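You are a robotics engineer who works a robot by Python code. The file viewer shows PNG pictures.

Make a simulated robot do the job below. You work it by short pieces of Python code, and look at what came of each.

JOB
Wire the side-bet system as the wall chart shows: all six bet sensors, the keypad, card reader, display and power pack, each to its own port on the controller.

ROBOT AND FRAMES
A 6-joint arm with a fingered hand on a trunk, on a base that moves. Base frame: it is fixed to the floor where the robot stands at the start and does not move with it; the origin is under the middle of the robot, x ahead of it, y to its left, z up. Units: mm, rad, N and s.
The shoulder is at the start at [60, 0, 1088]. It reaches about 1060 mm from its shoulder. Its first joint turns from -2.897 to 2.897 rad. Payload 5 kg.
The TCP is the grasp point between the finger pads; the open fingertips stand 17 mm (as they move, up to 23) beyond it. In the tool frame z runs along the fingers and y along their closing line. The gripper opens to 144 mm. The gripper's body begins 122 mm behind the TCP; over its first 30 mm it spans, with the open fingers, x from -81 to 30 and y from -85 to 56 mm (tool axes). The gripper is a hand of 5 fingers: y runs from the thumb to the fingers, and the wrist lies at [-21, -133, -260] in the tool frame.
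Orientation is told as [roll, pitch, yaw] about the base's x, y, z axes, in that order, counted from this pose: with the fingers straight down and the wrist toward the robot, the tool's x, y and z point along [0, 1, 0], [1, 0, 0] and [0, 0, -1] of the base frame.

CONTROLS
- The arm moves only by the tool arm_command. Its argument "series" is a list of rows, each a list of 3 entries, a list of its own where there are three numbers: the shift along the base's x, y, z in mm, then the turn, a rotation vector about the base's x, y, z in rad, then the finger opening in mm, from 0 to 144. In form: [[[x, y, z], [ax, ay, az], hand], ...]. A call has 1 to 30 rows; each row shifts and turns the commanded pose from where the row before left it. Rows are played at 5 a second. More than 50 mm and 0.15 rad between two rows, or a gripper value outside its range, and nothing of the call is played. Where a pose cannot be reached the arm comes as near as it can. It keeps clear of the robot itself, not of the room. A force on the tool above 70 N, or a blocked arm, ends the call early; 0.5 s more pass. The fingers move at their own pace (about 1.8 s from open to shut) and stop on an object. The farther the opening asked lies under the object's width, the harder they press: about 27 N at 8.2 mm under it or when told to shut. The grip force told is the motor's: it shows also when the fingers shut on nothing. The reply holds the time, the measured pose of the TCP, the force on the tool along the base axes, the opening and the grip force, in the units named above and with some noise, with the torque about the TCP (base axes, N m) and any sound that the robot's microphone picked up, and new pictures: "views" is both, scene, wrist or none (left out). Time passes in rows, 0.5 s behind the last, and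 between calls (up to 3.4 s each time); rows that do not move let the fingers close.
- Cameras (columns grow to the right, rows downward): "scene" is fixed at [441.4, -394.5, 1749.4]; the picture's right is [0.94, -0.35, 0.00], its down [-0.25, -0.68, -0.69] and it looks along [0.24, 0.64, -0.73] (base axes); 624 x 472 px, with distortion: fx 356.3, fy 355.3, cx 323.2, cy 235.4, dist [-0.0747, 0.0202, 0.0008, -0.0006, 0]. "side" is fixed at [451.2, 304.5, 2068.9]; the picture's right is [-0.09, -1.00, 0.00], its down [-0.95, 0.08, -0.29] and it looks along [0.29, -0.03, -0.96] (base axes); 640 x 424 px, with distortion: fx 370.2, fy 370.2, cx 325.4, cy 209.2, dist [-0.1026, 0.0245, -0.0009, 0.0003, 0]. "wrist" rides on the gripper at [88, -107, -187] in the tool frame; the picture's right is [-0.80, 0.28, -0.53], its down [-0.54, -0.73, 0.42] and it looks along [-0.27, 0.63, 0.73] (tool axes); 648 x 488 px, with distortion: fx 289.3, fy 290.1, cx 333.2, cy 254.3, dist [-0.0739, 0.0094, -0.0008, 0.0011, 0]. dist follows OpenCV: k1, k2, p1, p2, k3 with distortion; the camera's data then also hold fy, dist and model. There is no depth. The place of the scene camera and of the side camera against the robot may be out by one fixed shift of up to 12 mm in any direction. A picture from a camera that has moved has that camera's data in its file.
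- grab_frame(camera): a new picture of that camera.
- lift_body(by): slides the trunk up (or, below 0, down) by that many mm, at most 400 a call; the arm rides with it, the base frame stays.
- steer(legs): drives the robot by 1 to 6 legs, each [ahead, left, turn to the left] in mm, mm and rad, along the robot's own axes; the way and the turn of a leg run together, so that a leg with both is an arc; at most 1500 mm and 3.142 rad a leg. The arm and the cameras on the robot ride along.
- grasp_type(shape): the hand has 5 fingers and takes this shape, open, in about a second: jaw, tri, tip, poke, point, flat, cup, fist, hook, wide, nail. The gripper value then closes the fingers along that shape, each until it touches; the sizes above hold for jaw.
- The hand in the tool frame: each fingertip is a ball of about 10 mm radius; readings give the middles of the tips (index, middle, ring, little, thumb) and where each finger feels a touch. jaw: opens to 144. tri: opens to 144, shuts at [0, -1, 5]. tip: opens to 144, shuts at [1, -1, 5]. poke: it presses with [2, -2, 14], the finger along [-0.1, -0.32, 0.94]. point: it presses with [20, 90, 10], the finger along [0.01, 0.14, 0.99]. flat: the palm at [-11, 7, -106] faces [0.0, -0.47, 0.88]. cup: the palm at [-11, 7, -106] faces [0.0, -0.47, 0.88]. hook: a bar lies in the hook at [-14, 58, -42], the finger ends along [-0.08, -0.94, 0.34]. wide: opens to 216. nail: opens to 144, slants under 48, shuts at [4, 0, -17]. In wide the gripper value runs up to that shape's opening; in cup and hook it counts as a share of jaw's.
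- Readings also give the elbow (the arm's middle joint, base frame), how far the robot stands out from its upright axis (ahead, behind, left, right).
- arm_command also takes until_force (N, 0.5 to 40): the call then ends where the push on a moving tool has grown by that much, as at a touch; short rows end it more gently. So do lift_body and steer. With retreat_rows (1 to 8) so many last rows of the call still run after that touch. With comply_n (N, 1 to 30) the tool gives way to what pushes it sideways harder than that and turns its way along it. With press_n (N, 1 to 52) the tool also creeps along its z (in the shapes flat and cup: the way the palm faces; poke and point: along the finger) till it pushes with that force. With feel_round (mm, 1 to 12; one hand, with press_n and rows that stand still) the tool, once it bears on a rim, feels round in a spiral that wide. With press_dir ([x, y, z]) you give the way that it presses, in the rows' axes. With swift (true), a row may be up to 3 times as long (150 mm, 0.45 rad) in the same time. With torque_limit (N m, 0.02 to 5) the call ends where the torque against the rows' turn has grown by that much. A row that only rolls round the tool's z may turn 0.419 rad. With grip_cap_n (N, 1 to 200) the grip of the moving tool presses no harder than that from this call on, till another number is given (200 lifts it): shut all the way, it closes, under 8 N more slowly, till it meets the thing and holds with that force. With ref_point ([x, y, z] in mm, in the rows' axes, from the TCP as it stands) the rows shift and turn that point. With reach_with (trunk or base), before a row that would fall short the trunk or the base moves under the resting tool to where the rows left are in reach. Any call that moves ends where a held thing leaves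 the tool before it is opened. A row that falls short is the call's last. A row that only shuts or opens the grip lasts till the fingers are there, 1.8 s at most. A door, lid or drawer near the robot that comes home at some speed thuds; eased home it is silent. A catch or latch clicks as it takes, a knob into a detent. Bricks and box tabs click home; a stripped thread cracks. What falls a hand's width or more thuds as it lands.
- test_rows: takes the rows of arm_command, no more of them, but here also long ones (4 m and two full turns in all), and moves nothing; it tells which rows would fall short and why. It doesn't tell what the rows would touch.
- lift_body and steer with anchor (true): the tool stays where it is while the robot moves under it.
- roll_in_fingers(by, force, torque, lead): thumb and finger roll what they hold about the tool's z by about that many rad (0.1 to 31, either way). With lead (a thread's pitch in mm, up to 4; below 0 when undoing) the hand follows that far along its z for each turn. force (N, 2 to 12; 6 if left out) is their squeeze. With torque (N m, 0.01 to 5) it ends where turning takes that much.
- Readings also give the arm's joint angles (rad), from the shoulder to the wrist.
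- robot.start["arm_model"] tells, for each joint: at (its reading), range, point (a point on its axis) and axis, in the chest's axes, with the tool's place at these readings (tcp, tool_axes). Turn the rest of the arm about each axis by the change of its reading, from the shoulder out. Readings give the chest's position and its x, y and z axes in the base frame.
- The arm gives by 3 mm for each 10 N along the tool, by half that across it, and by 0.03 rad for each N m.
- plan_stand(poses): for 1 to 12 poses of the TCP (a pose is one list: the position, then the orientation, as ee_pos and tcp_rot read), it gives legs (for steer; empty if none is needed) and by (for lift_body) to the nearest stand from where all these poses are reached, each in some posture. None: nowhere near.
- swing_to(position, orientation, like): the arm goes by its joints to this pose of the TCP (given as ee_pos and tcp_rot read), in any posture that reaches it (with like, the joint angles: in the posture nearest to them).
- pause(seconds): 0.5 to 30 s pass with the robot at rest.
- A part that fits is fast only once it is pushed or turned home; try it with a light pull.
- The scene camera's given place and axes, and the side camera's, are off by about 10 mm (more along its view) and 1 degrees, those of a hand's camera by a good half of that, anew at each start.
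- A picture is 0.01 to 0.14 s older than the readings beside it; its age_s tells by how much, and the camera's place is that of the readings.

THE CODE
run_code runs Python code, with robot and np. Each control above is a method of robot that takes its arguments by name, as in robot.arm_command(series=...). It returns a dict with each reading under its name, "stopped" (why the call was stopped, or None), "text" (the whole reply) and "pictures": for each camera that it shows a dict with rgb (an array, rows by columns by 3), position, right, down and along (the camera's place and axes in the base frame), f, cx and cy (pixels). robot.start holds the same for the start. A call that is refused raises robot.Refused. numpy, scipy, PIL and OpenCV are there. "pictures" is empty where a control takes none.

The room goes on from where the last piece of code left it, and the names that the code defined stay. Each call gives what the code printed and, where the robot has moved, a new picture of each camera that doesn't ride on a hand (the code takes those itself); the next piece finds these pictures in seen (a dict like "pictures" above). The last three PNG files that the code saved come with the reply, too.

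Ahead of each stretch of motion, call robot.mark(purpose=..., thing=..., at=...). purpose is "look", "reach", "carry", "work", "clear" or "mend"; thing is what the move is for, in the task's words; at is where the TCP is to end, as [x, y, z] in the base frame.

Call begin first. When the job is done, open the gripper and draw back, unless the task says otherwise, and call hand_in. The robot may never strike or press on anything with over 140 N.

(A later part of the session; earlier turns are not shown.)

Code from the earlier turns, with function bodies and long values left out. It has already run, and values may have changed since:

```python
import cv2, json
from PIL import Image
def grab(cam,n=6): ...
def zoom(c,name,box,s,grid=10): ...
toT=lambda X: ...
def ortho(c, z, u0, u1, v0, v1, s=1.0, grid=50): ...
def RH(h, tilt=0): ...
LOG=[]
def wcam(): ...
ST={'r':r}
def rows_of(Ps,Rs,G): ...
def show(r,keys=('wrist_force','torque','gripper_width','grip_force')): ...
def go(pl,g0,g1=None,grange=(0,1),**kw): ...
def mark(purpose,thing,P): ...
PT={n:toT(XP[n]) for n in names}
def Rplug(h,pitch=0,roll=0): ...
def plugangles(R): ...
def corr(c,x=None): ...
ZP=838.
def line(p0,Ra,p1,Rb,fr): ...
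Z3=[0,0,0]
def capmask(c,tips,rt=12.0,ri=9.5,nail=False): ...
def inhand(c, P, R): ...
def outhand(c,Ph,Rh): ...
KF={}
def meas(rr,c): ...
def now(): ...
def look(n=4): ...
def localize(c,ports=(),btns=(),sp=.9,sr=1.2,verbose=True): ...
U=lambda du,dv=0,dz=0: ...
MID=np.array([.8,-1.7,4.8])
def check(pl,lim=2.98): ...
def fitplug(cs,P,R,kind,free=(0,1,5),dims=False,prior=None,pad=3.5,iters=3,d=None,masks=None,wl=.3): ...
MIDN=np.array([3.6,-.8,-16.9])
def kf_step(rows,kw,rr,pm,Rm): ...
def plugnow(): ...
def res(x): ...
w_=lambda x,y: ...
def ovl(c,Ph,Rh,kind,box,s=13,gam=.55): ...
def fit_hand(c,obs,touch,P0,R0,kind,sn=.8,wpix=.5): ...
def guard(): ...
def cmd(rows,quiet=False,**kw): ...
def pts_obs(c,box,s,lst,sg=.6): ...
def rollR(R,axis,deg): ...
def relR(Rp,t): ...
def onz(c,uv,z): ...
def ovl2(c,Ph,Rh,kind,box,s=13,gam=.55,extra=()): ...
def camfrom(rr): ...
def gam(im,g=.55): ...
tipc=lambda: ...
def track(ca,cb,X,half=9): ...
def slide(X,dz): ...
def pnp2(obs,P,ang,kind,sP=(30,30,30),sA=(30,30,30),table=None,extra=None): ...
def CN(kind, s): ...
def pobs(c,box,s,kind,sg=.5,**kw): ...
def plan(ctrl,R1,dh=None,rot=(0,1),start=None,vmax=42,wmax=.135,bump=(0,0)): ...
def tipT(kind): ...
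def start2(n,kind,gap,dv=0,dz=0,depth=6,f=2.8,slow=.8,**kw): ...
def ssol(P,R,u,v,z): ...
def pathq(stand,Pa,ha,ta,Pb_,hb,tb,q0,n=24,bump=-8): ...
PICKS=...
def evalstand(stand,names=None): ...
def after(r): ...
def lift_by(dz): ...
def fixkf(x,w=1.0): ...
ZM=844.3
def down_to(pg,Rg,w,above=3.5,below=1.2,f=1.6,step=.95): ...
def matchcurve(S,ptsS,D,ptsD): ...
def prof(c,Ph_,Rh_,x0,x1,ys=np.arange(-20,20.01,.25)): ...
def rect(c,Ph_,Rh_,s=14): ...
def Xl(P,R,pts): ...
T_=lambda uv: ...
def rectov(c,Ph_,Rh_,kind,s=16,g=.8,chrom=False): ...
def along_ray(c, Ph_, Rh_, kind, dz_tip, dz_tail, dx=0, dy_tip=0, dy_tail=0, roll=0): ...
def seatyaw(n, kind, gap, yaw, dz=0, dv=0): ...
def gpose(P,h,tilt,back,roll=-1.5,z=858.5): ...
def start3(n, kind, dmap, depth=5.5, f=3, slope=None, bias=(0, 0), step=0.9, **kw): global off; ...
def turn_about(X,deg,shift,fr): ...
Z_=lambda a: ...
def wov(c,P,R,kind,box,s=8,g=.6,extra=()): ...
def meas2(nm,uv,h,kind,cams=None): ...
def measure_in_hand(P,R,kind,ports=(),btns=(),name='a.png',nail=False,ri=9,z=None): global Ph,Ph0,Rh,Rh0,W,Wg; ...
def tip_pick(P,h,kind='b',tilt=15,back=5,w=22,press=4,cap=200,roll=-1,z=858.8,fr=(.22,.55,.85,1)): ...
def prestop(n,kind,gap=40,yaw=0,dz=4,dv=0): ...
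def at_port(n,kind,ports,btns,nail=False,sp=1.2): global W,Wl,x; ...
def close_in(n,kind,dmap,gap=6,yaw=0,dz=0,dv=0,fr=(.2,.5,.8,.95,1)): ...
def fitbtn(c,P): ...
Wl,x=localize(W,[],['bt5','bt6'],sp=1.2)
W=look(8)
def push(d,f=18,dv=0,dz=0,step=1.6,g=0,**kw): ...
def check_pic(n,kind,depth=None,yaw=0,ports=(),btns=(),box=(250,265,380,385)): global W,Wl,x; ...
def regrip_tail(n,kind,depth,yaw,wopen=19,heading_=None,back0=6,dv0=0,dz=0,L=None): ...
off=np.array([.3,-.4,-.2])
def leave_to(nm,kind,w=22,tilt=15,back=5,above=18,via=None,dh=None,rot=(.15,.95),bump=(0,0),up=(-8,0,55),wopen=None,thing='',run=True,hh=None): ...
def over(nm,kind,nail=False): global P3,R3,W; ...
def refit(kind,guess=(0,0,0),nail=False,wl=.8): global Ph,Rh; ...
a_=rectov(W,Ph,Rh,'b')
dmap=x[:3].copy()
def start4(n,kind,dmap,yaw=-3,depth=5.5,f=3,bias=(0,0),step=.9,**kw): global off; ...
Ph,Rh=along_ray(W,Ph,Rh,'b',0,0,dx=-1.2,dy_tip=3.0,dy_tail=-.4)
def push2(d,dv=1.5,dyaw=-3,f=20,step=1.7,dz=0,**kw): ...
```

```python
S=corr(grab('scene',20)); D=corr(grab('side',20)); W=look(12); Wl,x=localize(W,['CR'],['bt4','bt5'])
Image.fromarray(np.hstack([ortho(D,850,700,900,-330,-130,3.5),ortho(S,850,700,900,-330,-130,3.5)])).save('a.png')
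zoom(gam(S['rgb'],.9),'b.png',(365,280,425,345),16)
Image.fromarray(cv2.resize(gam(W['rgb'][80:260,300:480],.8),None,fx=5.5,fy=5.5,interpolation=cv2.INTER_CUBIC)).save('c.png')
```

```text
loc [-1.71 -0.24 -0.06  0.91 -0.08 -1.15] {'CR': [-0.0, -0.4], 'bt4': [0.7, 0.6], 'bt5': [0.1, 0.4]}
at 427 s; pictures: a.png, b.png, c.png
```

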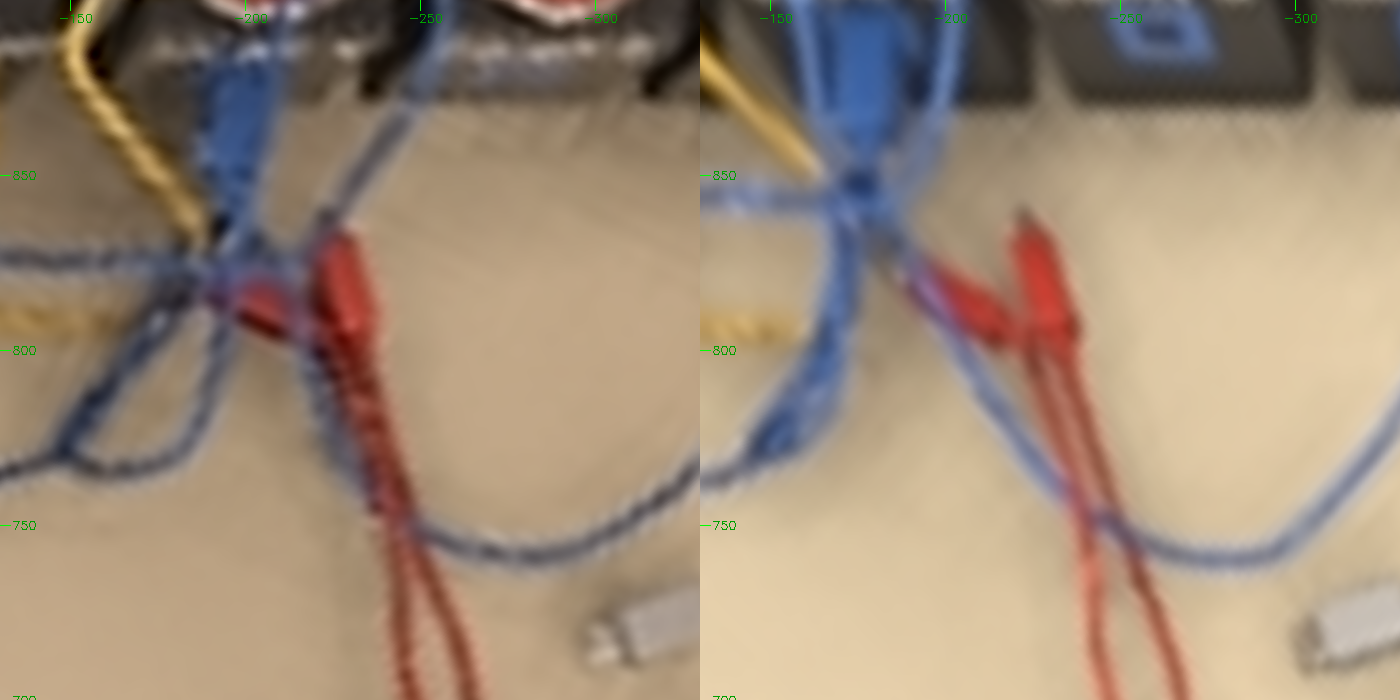

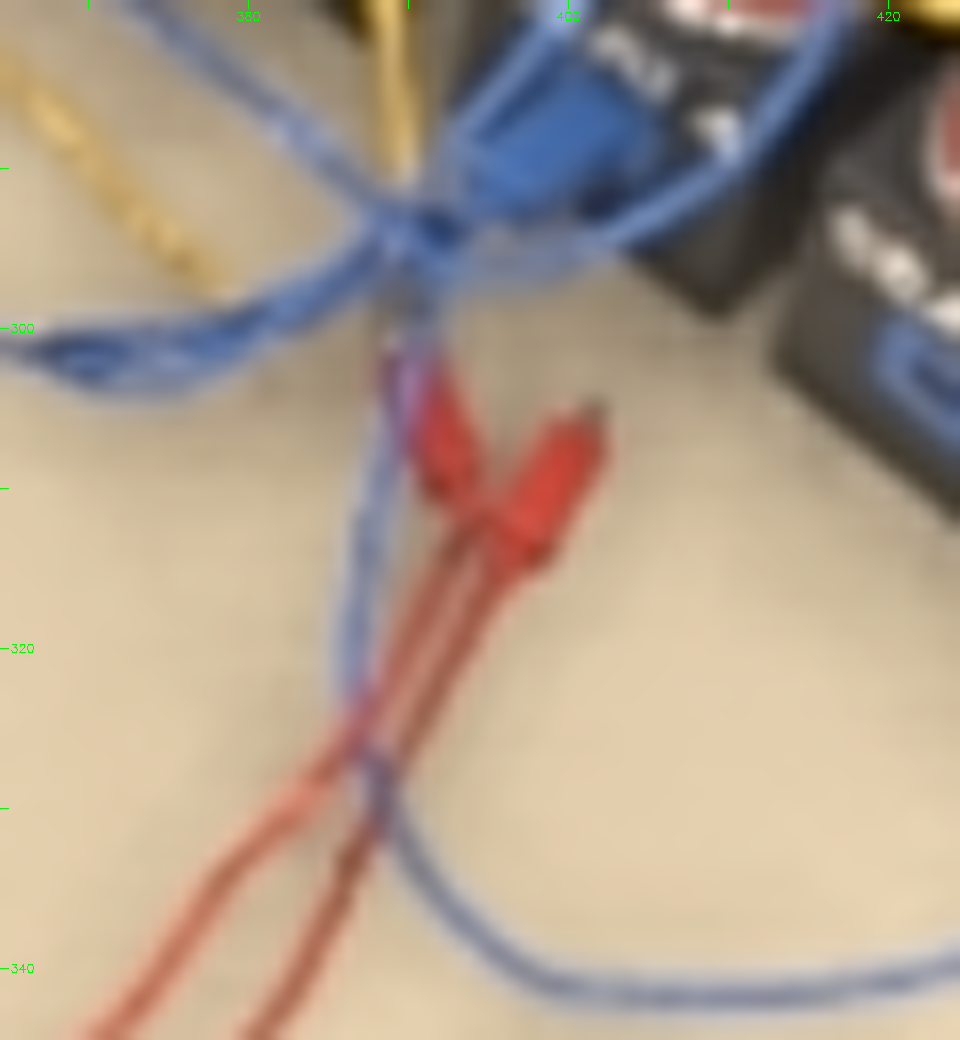

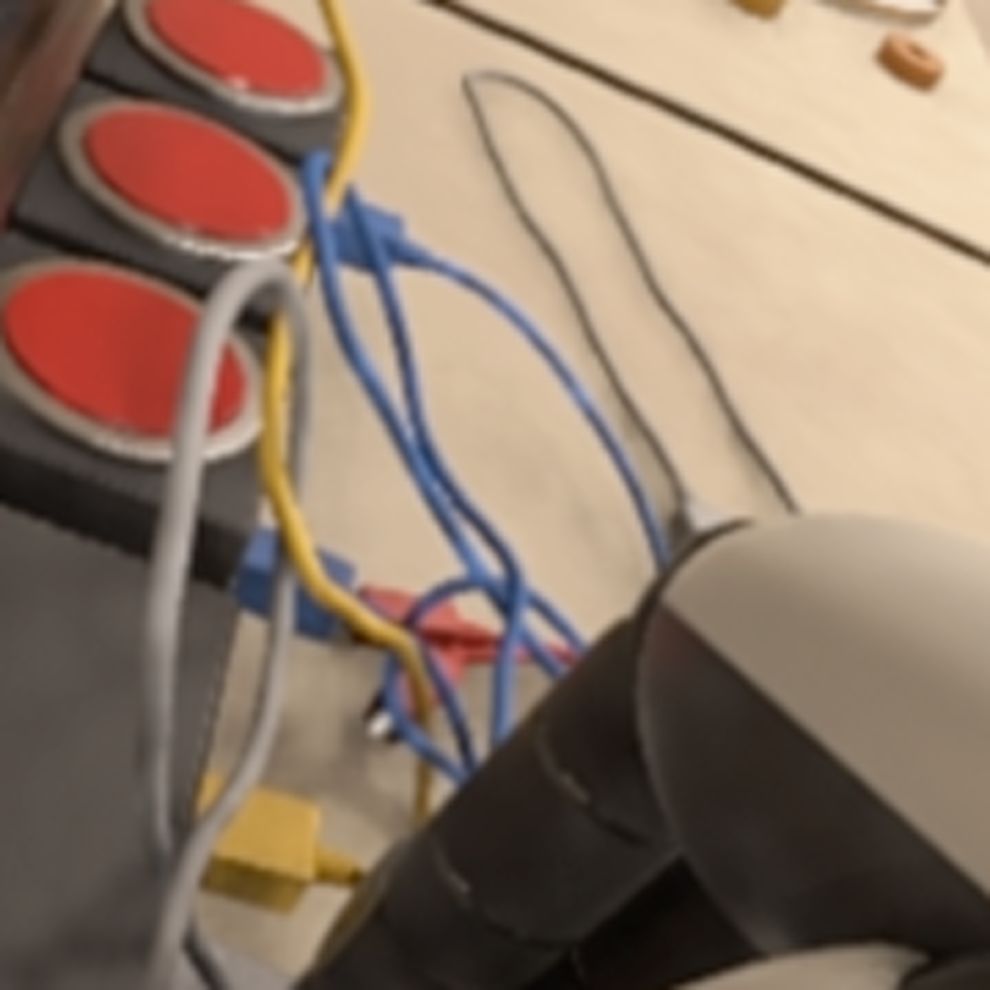

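```python
def let_go(w,back=7,dv=0):
    p,R=now(); mark('clear','seated plug',p+[-25,0,45]); r=cmd([[U(-back*.6,dv*.6),Z3,0],[U(-back*.4,dv*.4),Z3,w],[Z3,Z3,w]],grip_cap_n=200)
    if r['gripper_width']<w-4: r=cmd([[Z3,Z3,w]])
    return r
def shape(s):
    guard(); r=robot.grasp_type(shape=s); ST['r']=r; LOG.append(([],{'shape':s},{k:v for k,v in r.items() if k!='pictures'})); kf_step([],{},r,*meas(r,wcam())); show(r); return r
r=let_go(17,7,-1)
p,R=now(); pa=np.array([668,-243,915.]); Rg=RH(0,0)
pl=plan([p+[-14,0,30],p+[-60,-10,85],pa+[25,60,50],pa],Rg,rot=(.25,1))
if check(pl):
    mark('reach','power lead cord, to draw its plug out of the tangle',[668,-245,834])
    r=go(pl,17); r=shape('nail')
    W=look(10); Image.fromarray(cv2.resize(gam(W['rgb'],.8),None,fx=1.6,fy=1.6,interpolation=cv2.INTER_CUBIC)).save('c.png')
    Image.fromarray(ortho(W,ZP+2.2,560,860,-350,-150,3,grid=20)).save('a.png')
```

```text
t 428.0 stop None | tcp [852.29  -7.49 886.56] h -6.87 z-axis [14.59 -2.78] | [0.1, 1.2, -0.4] [-0.03, 0.02, 0.01] 18.2 0.1 q [-0.02  0.35  1.86 -1.18  1.16  2.  ]
    ['touch: [[2.4, 21.6, 6.3], -, -, -, -]', "joints allow a turn about the tool's z of: [2.269, -1.047]"]
rows 10 maxerr 0.0 max dq 0.13 qmax [ 0.57  0.35  2.04 -1.04  1.18  2.  ] qmin [-0.02  0.05  1.86 -1.18  0.9   1.29] end [ 0.57  0.12  2.04 -1.04  0.9   1.3 ]
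t 431.3 stop None | tcp [ 668.71 -243.03  914.63] h 0.02 z-axis [0.01 0.07] | [-0.9, -0.1, -0.5] [-0.01, 0.0, -0.02] 15.3 0.0 q [ 0.57  0.13  2.03 -1.04  0.9   1.29]
    ["joints allow a turn about the tool's z of: [2.967, -0.524]"]
t 432.2 stop None | tcp [ 669.16 -243.1   914.47] h 0.03 z-axis [0.02 0.11] | [0.1, 0.5, 0.4] [-0.01, 0.0, -0.01] 141.7 0.1 q [ 0.57  0.13  2.03 -1.04  0.9   1.29]
at 432 s; pictures: scene, side, c.png, a.png
```

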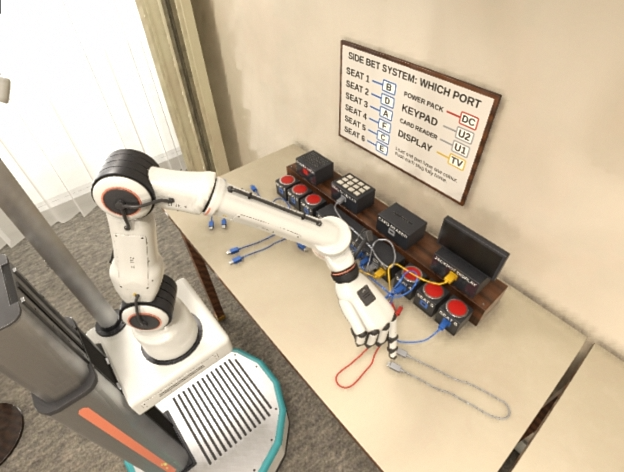

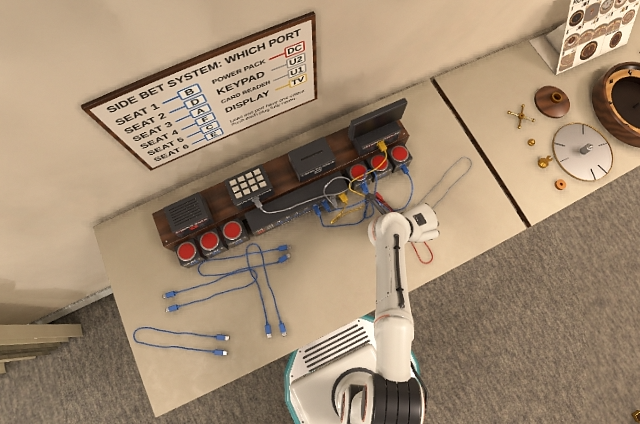

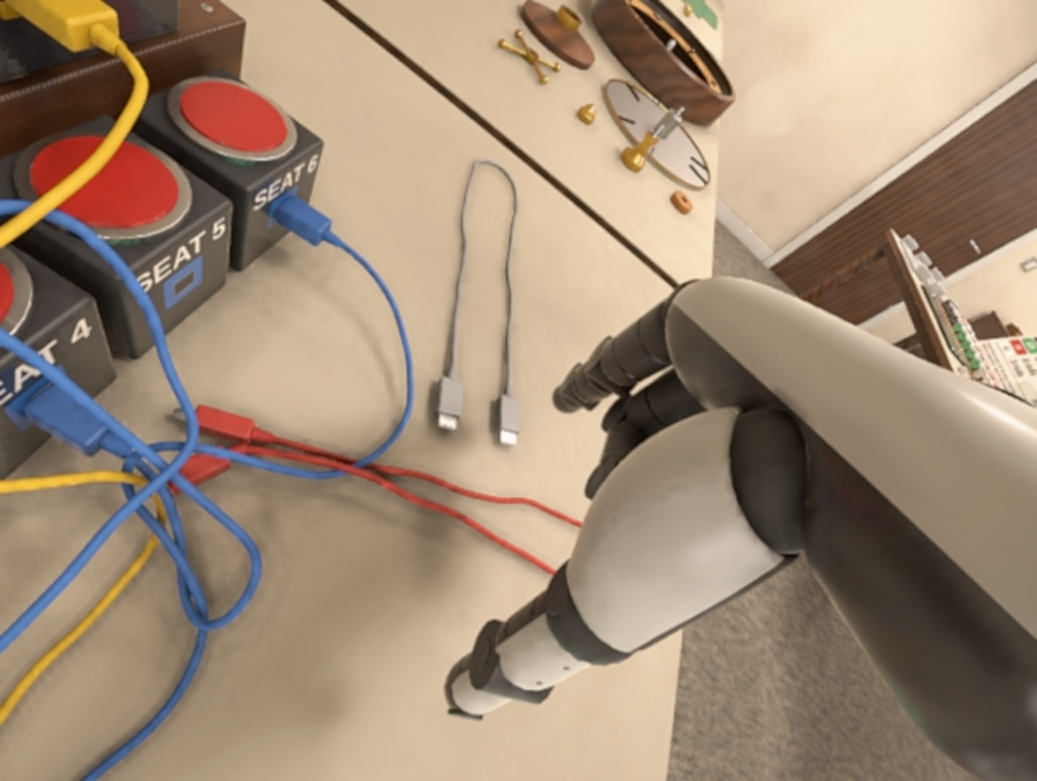

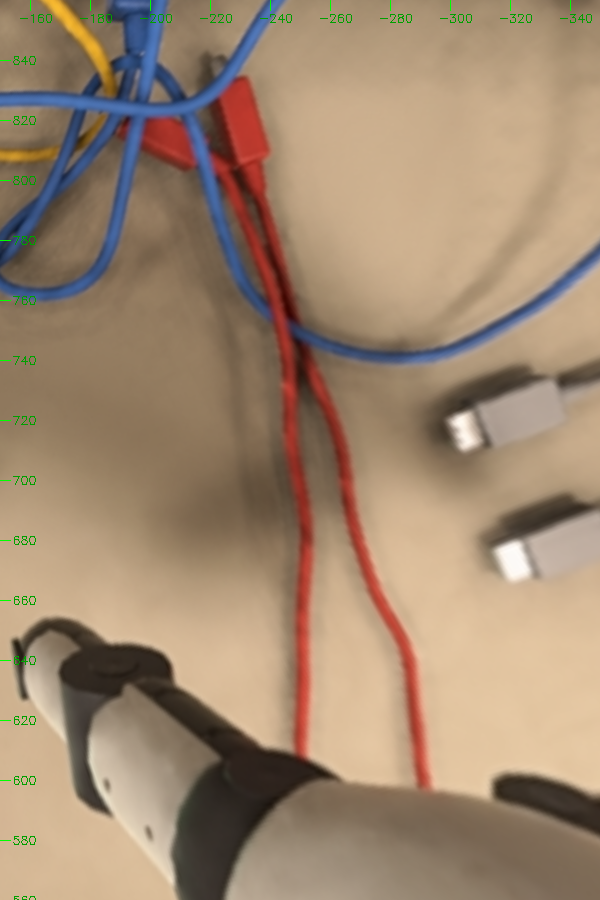

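```python
print(onz(W,(700/1.6,400/1.6),ZP),onz(W,(670/1.6,770/1.6),ZP),MIDN)
PC=np.array([650,-249.5,0]); Rg=RH(0,0); pg=PC-Rg@MIDN; p,R=now()
Ps=np.array([p,[p[0]-4,p[1]-1,p[2]-4],[p[0]-9,p[1]-3,p[2]-10],[p[0]-14,p[1]-5,p[2]-17],[pg[0]+3,pg[1],p[2]-25],[pg[0],pg[1],p[2]-34],[pg[0],pg[1],p[2]-44],[pg[0],pg[1],p[2]-53],[pg[0],pg[1],855]])
r=cmd(rows_of(Ps,[R]+[Rg]*8,[14]*9)); print(r['fingertips'][0],r['fingertips'][4])
W=look(8); zoom(gam(W['rgb'],.8),'a.png',(270,250,400,380),7)
Image.fromarray(ortho(W,ZP+2.2,590,730,-310,-190,6,grid=10)).save('b.png'); print(now()[0]+Rg@MIDN)
```

```text
[ 489.16 -498.04  843.96] [ 483.55 -169.02  843.96] [  3.6  -0.8 -16.9]
t 434.2 stop None | tcp [ 646.54 -250.83  855.12] h 0.02 z-axis [0.   0.03] | [-0.2, 0.1, 0.3] [0.0, -0.05, 0.01] 27.3 0.0 q [ 0.62  0.18  2.13 -1.13  0.75  1.48]
    ["joints allow a turn about the tool's z of: [2.967, -0.524]"]
[3.6, 18.9, -15.9] [3.0, -26.7, -18.5]
[ 650.14 -250.03  872.02]
at 435 s; pictures: scene, side, a.png, b.png
```

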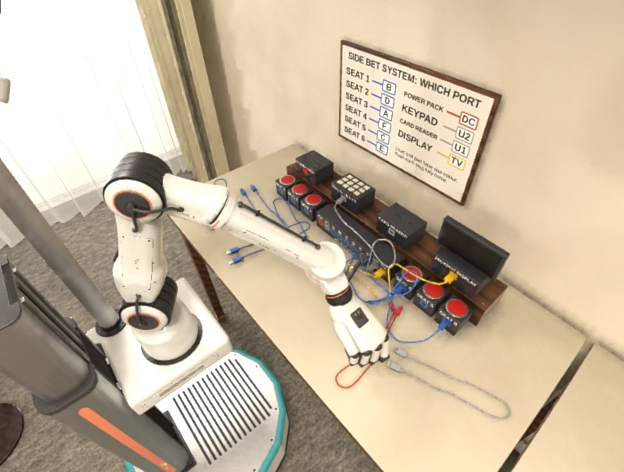

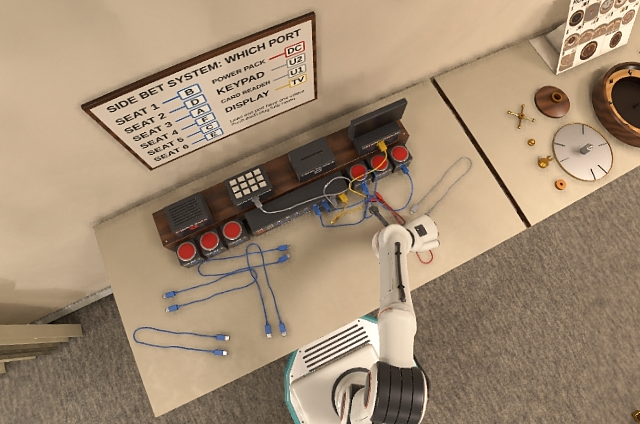

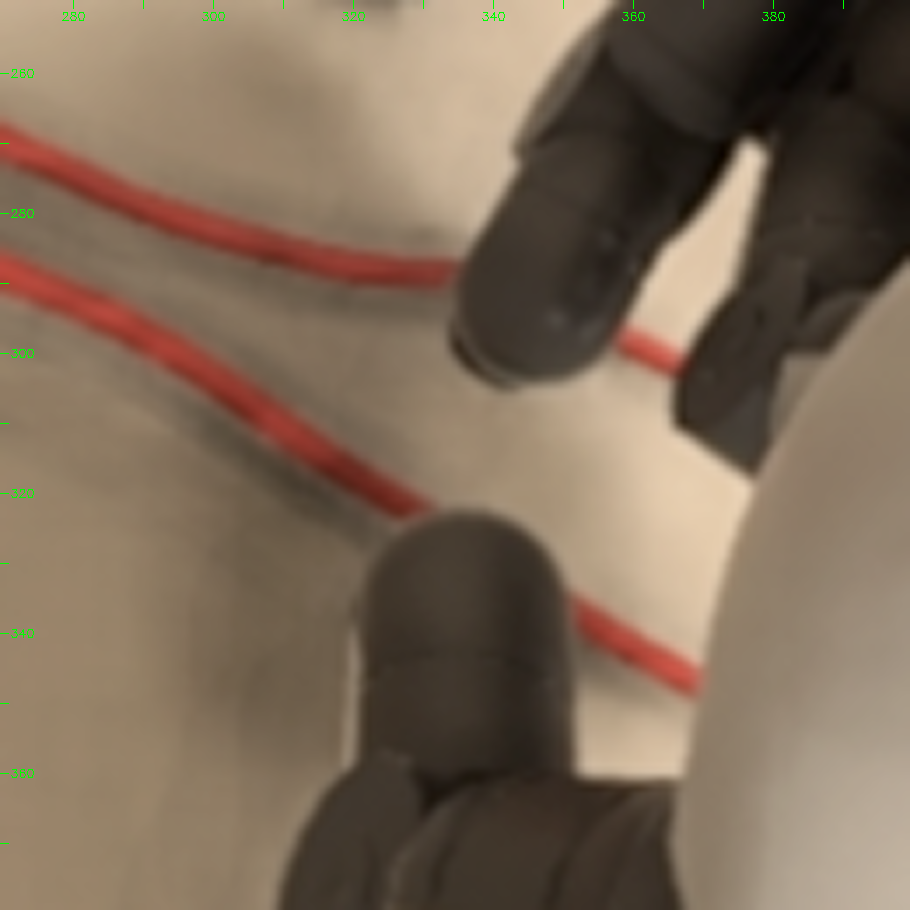

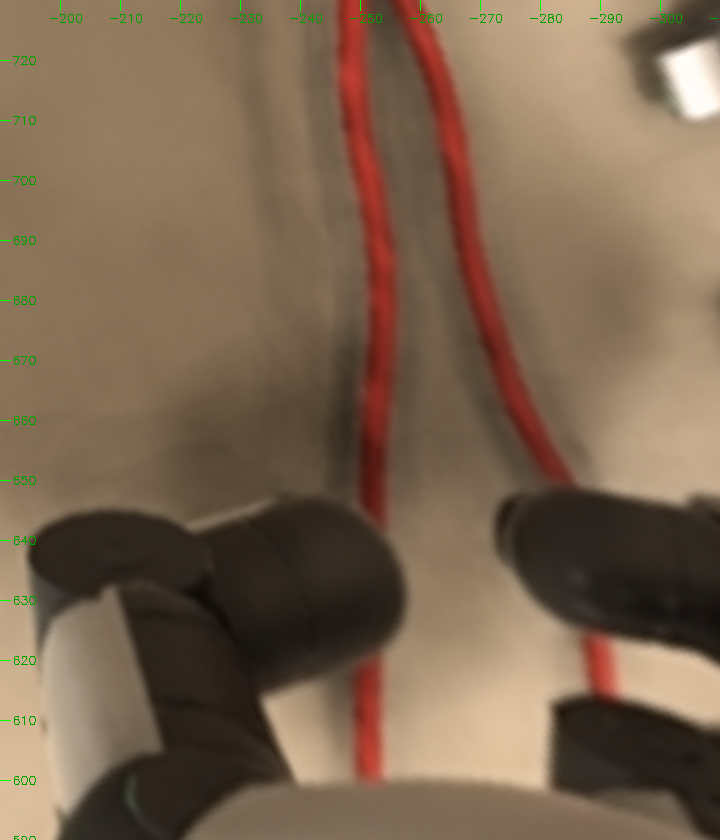

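```python
def nail_down(pg,Rg,w,press=3,cap=6,z=835.5):
    p,R=now(); tg=np.r_[pg[:2],z]; Ps,Rs,_=line(p,R,tg,Rg,[.22,.55,.85,1]); Ps[1:,:2]=p[:2]+(tg[:2]-p[:2])*np.array([.6,1,1,1])[:,None]
    r=cmd(rows_of(Ps,Rs,[w]*5),until_force=3)
    if r['stopped'] and now()[0][2]>z+3: print('   stopped high'); return None
    r=cmd([[Z3,Z3,w]]*2+[[Z3,Z3,0]]*2,press_n=press,press_dir=[0,0,-1],grip_cap_n=cap); print(r['fingertips'][0],r['fingertips'][4],toT(r['wrist_force']).round(1),'true',KF['true'][0],'read',toT(r['ee_pos'])); return r
r=nail_down(np.array([650,-251.,0])-Rg@MIDN,Rg,14,cap=14)
W=look(6); zoom(gam(W['rgb'],.8),'a.png',(270,250,400,380),6)
if r and 'touch' in r['text']:
    p,R=now(); pl=plan([p+[-30,2,6],p+[-125,22,6]],R,vmax=16); mark('work','draw the power lead plug out of the tangle',p+[-125,22,6])
    r=go(pl,0,until_force=7); print(toT(r['wrist_force']))
    W=look(8); Image.fromarray(cv2.resize(gam(W['rgb'],.8),None,fx=1.6,fy=1.6,interpolation=cv2.INTER_CUBIC)).save('c.png')
    Image.fromarray(ortho(W,ZP+5,520,860,-350,-130,2.6,grid=20)).save('b.png')
```

```text
t 435.9 stop None | tcp [ 646.47 -251.74  835.12] h 0.02 z-axis [-0.    0.05] | [-1.0, 0.2, -0.3] [0.04, -0.03, -0.01] 12.7 0.1 q [ 0.62  0.22  2.14 -1.18  0.72  1.55]
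    ["joints allow a turn about the tool's z of: [2.967, -0.524]"]
t 437.8 stop None | tcp [ 646.48 -251.93  833.8 ] h 0.03 z-axis [-0.    0.06] | [-0.5, -0.3, 1.2] [0.02, -0.04, 0.02] 0.2 13.8 q [ 0.62  0.22  2.14 -1.18  0.72  1.56]
    ['mean force: [0.25, -0.53, 2.21]', 'touch: [[9.3, 1.3, -8.1], -, -, -, -]', "joints allow a turn about the tool's z of: [2.967, -0.524]"]
[4.5, 6.5, -16.1] [4.1, -9.2, -18.1] [-0.6 -0.1  1.2] true [ 646.51 -252.4   834.47] read [ 647.06 -252.87  834.3 ]
t 443.3 stop None | tcp [ 521.43 -229.97  840.41] h 0.06 z-axis [0.01 0.08] | [-0.8, -0.2, 0.4] [-0.01, -0.03, 0.0] 0.2 13.9 q [ 0.79 -0.06  2.47 -1.24  0.57  1.56]
    ["joints allow a turn about the tool's z of: [3.142, -0.349]"]
[-0.82  0.1   0.4 ]
at 443 s; pictures: scene, side, a.png, c.png, b.png
```

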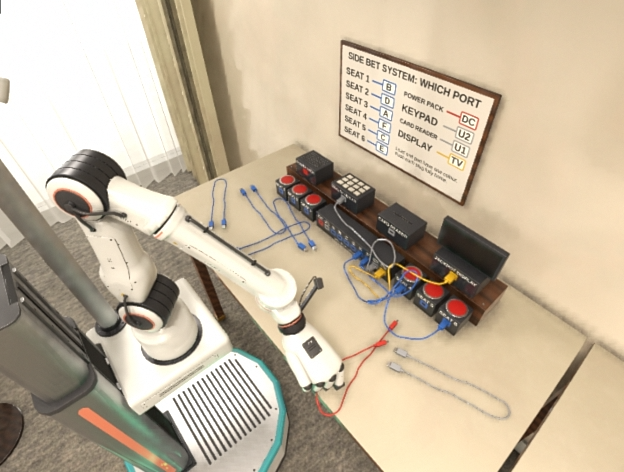

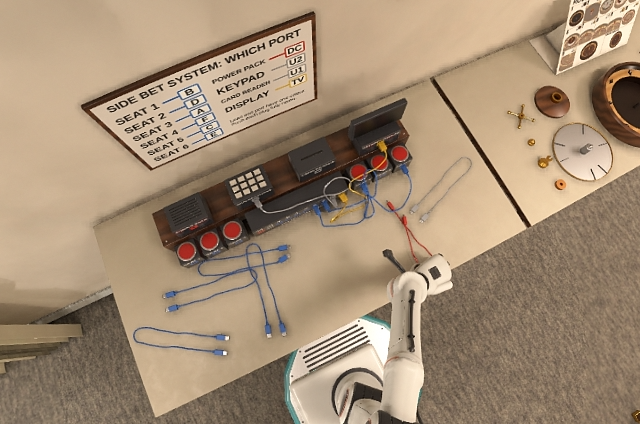

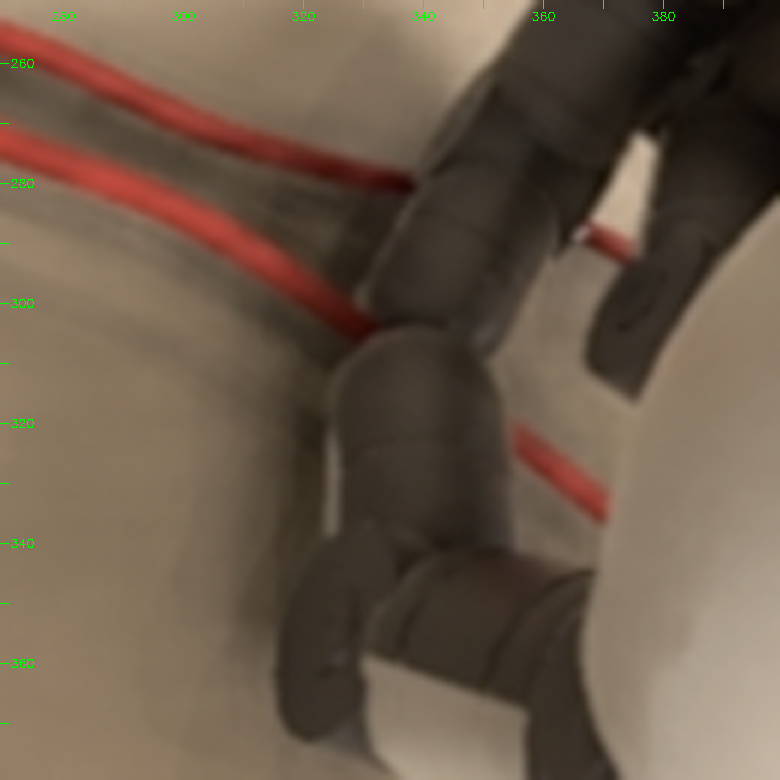

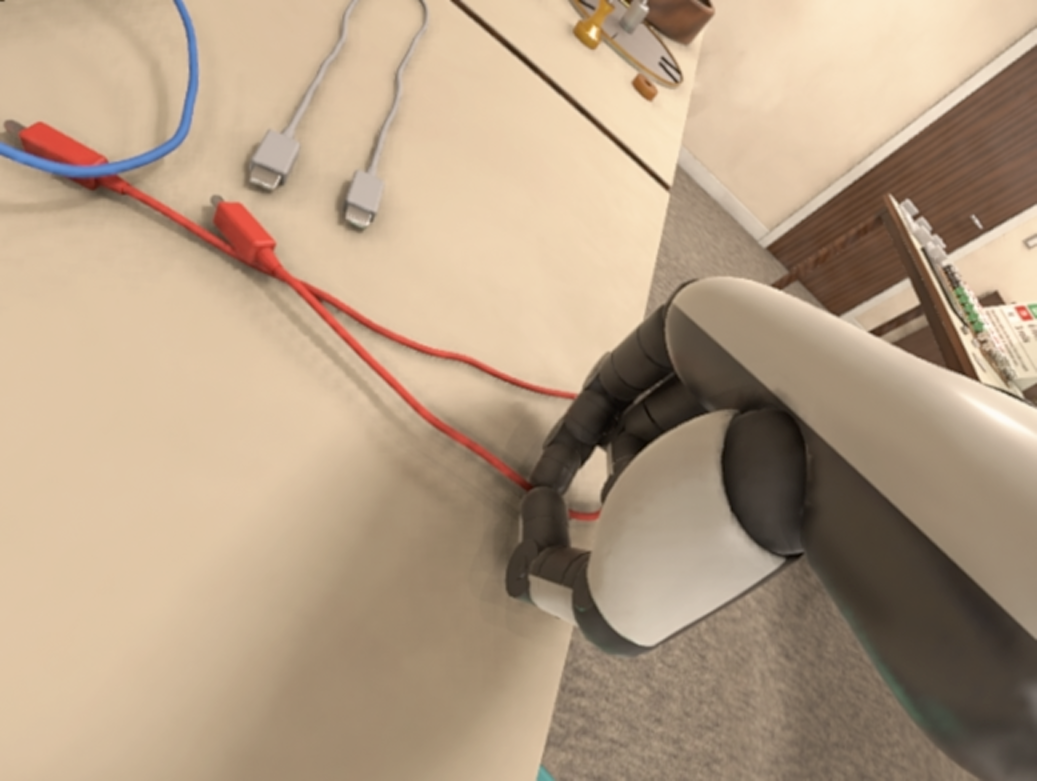

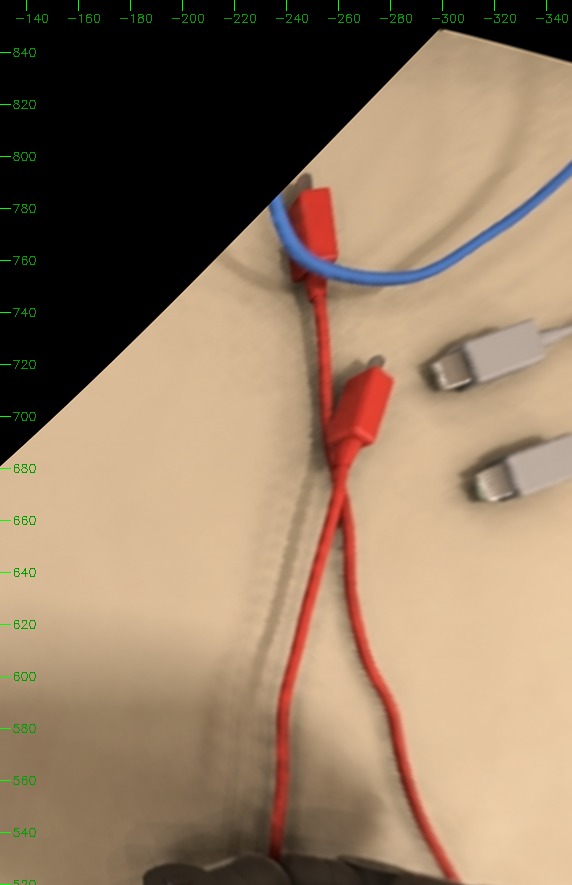

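```python
p,R=now(); pe=np.array([535,-85,837.]); R1=RH(-25,0); pl=plan([p+[0,50,4],pe],R1,vmax=26); mark('work','draw the power lead plug clear',pe)
if check(pl):
    r=go(pl,0); print(toT(r['wrist_force']))
    W=look(8); Image.fromarray(cv2.resize(gam(W['rgb'],.8),None,fx=1.6,fy=1.6,interpolation=cv2.INTER_CUBIC)).save('c.png')
    Image.fromarray(ortho(W,ZP+5,480,820,-350,-60,2.6,grid=20)).save('b.png')
```

```text
rows 8 maxerr 0.0 max dq 0.11 qmax [ 0.79 -0.06  2.51 -1.11  1.17  1.94] qmin [ 0.28 -0.1   2.47 -1.24  0.57  1.56] end [ 0.28 -0.07  2.5  -1.11  1.17  1.94]
t 445.3 stop None | tcp [535.29 -84.65 836.74] h -25.04 z-axis [-0.01 -0.11] | [-0.1, 0.1, 0.3] [0.05, 0.0, -0.01] 0.2 13.6 q [ 0.27 -0.07  2.5  -1.11  1.18  1.95]
    ["joints allow a turn about the tool's z of: [2.443, -0.175]"]
[-0.06  0.13  0.3 ]
at 445 s; pictures: scene, side, c.png, b.png
```

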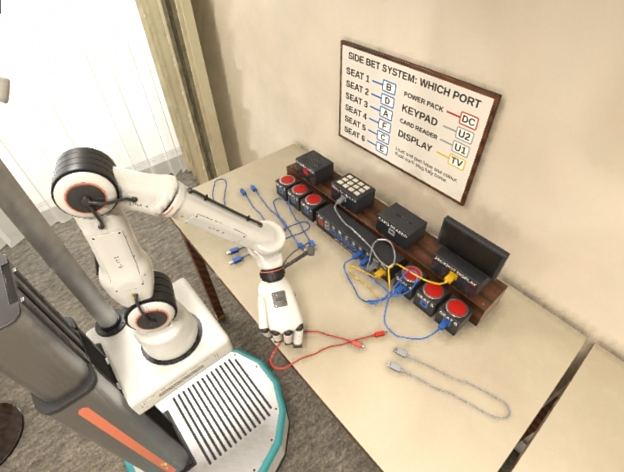

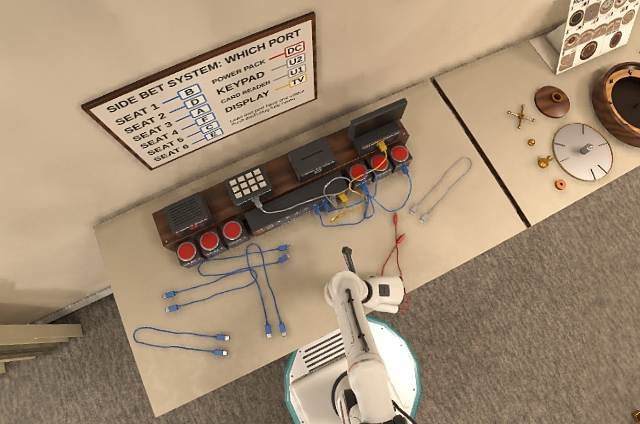

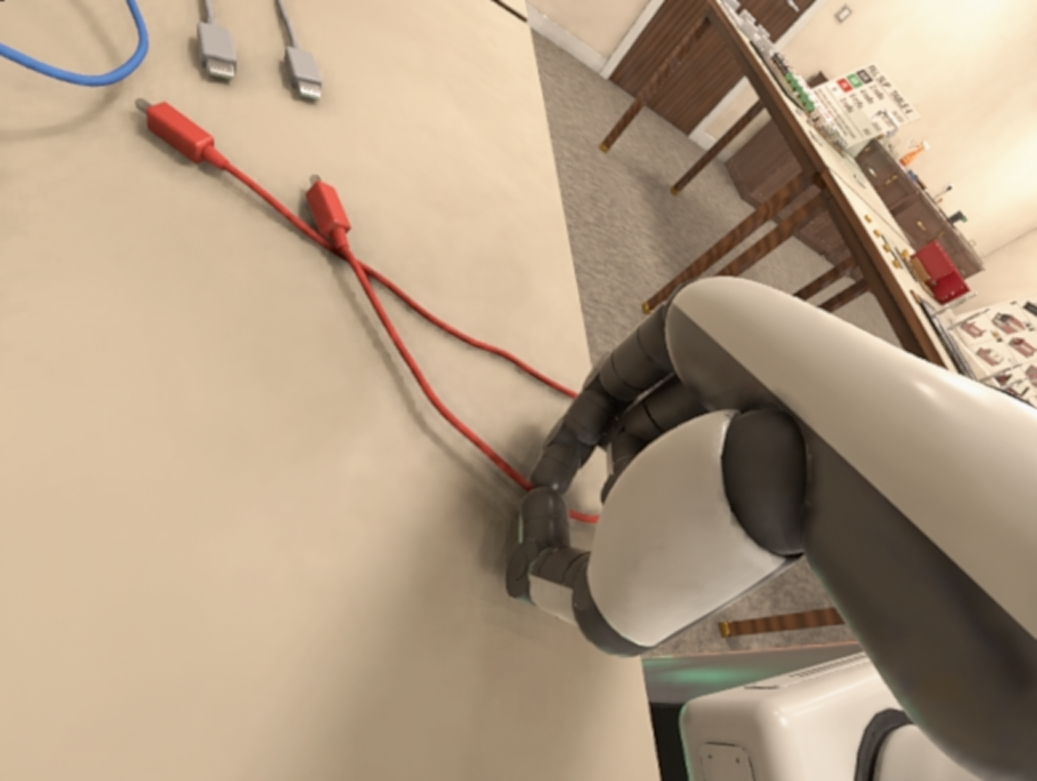

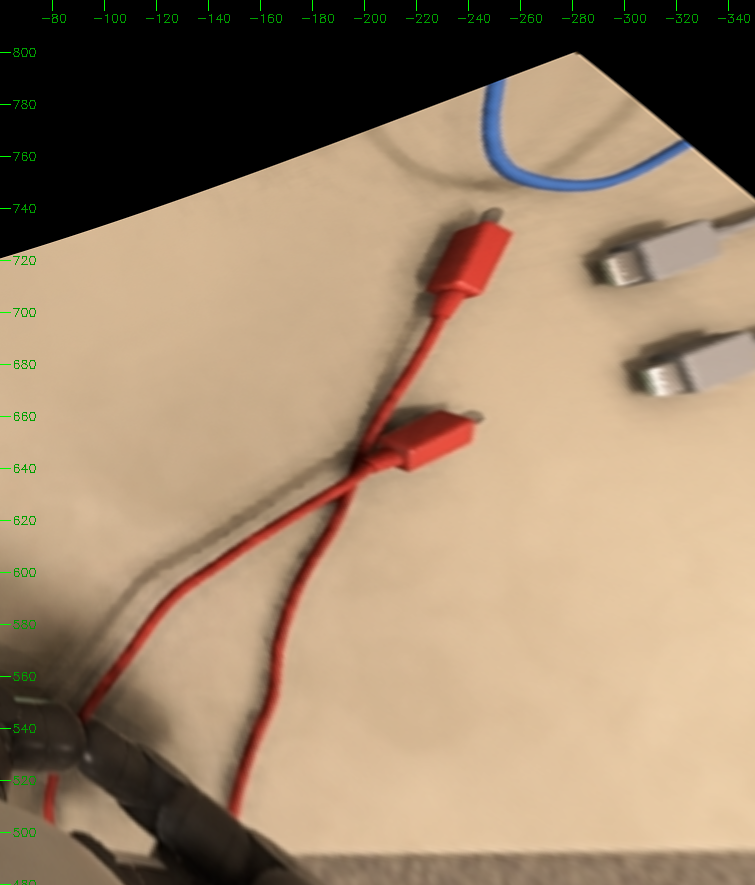

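```python
S=corr(grab('scene',8)); D=corr(grab('side',8)); W=look(8)
Image.fromarray(np.hstack([ortho(c,ZM+5,420,1020,-480,620,.9) for c in (D,)])).save('a.png')
Image.fromarray(ortho(S,ZM+5,420,920,-450,150,2)).save('b.png')
Image.fromarray(cv2.resize(gam(W['rgb'],.8),None,fx=1.6,fy=1.6,interpolation=cv2.INTER_CUBIC)).save('c.png')
```

```text
at 445 s; pictures: a.png, b.png, c.png
```

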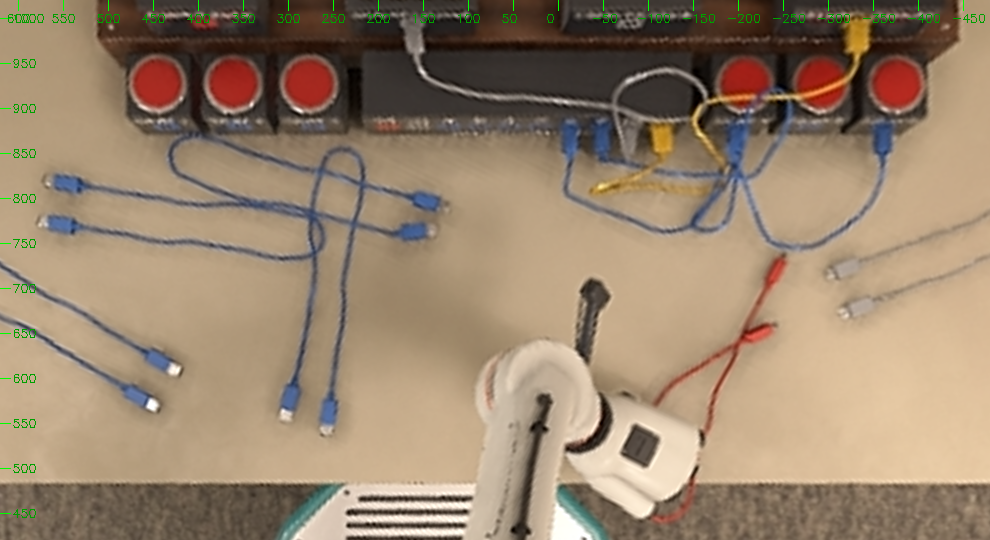

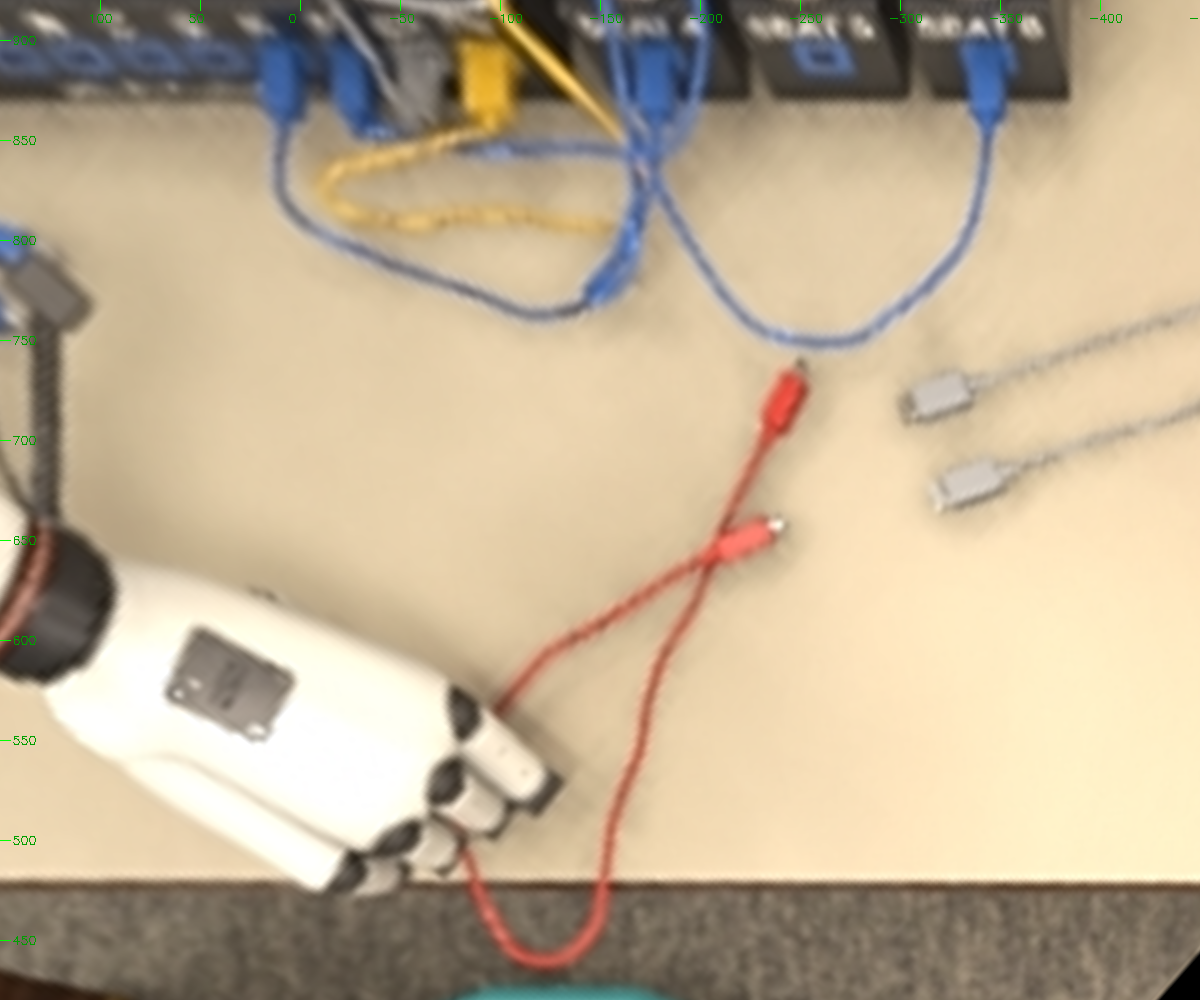

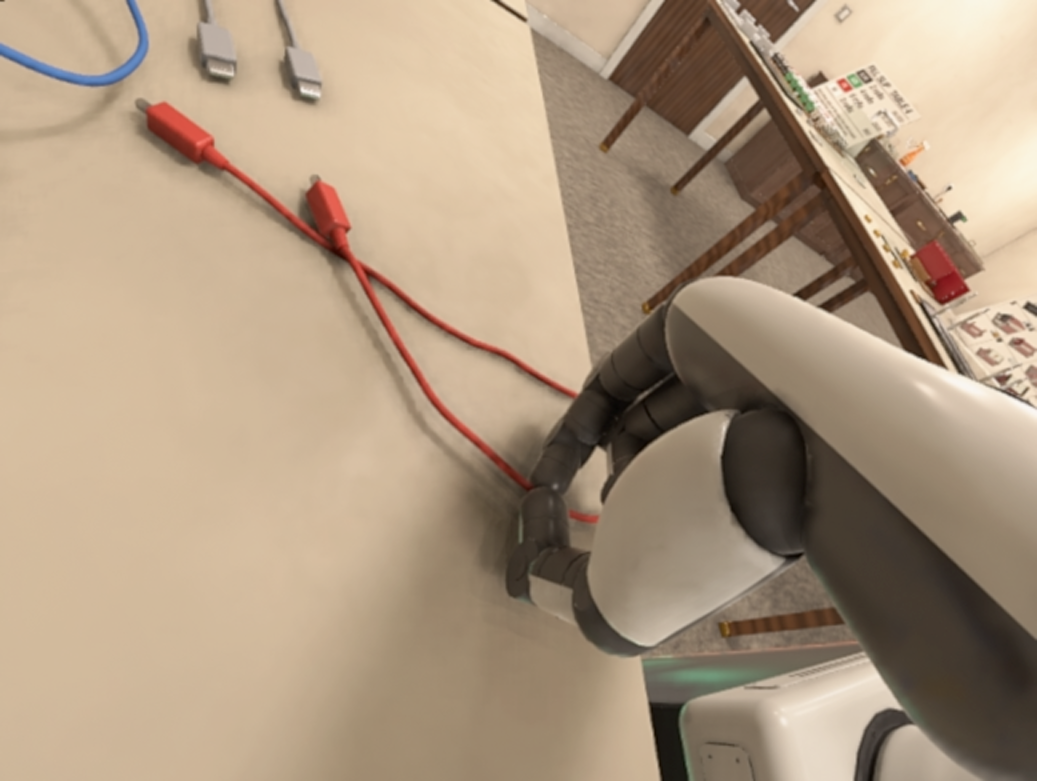

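```python
S=corr(grab('scene',16)); D=corr(grab('side',16))
a=meas2('b3a',(795,145),-100,'b'); b=meas2('b3b',(765,160),-90,'b')
Image.fromarray(np.vstack([a,b])).save('a.png')
Image.fromarray(ortho(D,ZM+3,680,900,100,600,2.6)).save('b.png')
Image.fromarray(ortho(S,ZM+3,680,900,100,600,2.6)).save('c.png')
print(PICKS, MID)
```

```text
b3a [796.3 146.2 850.3] [-105.2   -0.     0. ] 0.87
b3b [778.6 156.2 850.3] [-19.2  -0.    0. ] 2.68
{'twin': ((684, 62), 70, 12, 'TV'), 'b6a': ((609, -378), -124, 15, 'E'), 'b6b': ((579, -351), -143, 15, 'S6'), 'ra': ((812, -195), 55, 0, 'PP'), 'rb': ((817, -231), 22, 0, 'PP'), 'g2a': ((722, -321), 107, 0, 'CR'), 'g2b': ((678, -338), 108, 0, 'U1'), 'b3a': ((795, 145), -100, 15, 'S3'), 'b3b': ((765, 160), -90, 15, 'A'), 'b4a': ((579, 298), 170, 15, 'S5'), 'b4b': ((562, 255), 178, 15, 'C'), 'b2a': ((816, 546), 82, 15, 'S2'), 'b2b': ((771, 553), 86, 15, 'D'), 'b1a': ((620, 446), -120, 15, 'S1'), 'b1b': ((580, 470), -118, 15, 'B')} [ 0.8 -1.7  4.8]
at 445 s; pictures: a.png, b.png, c.png
```

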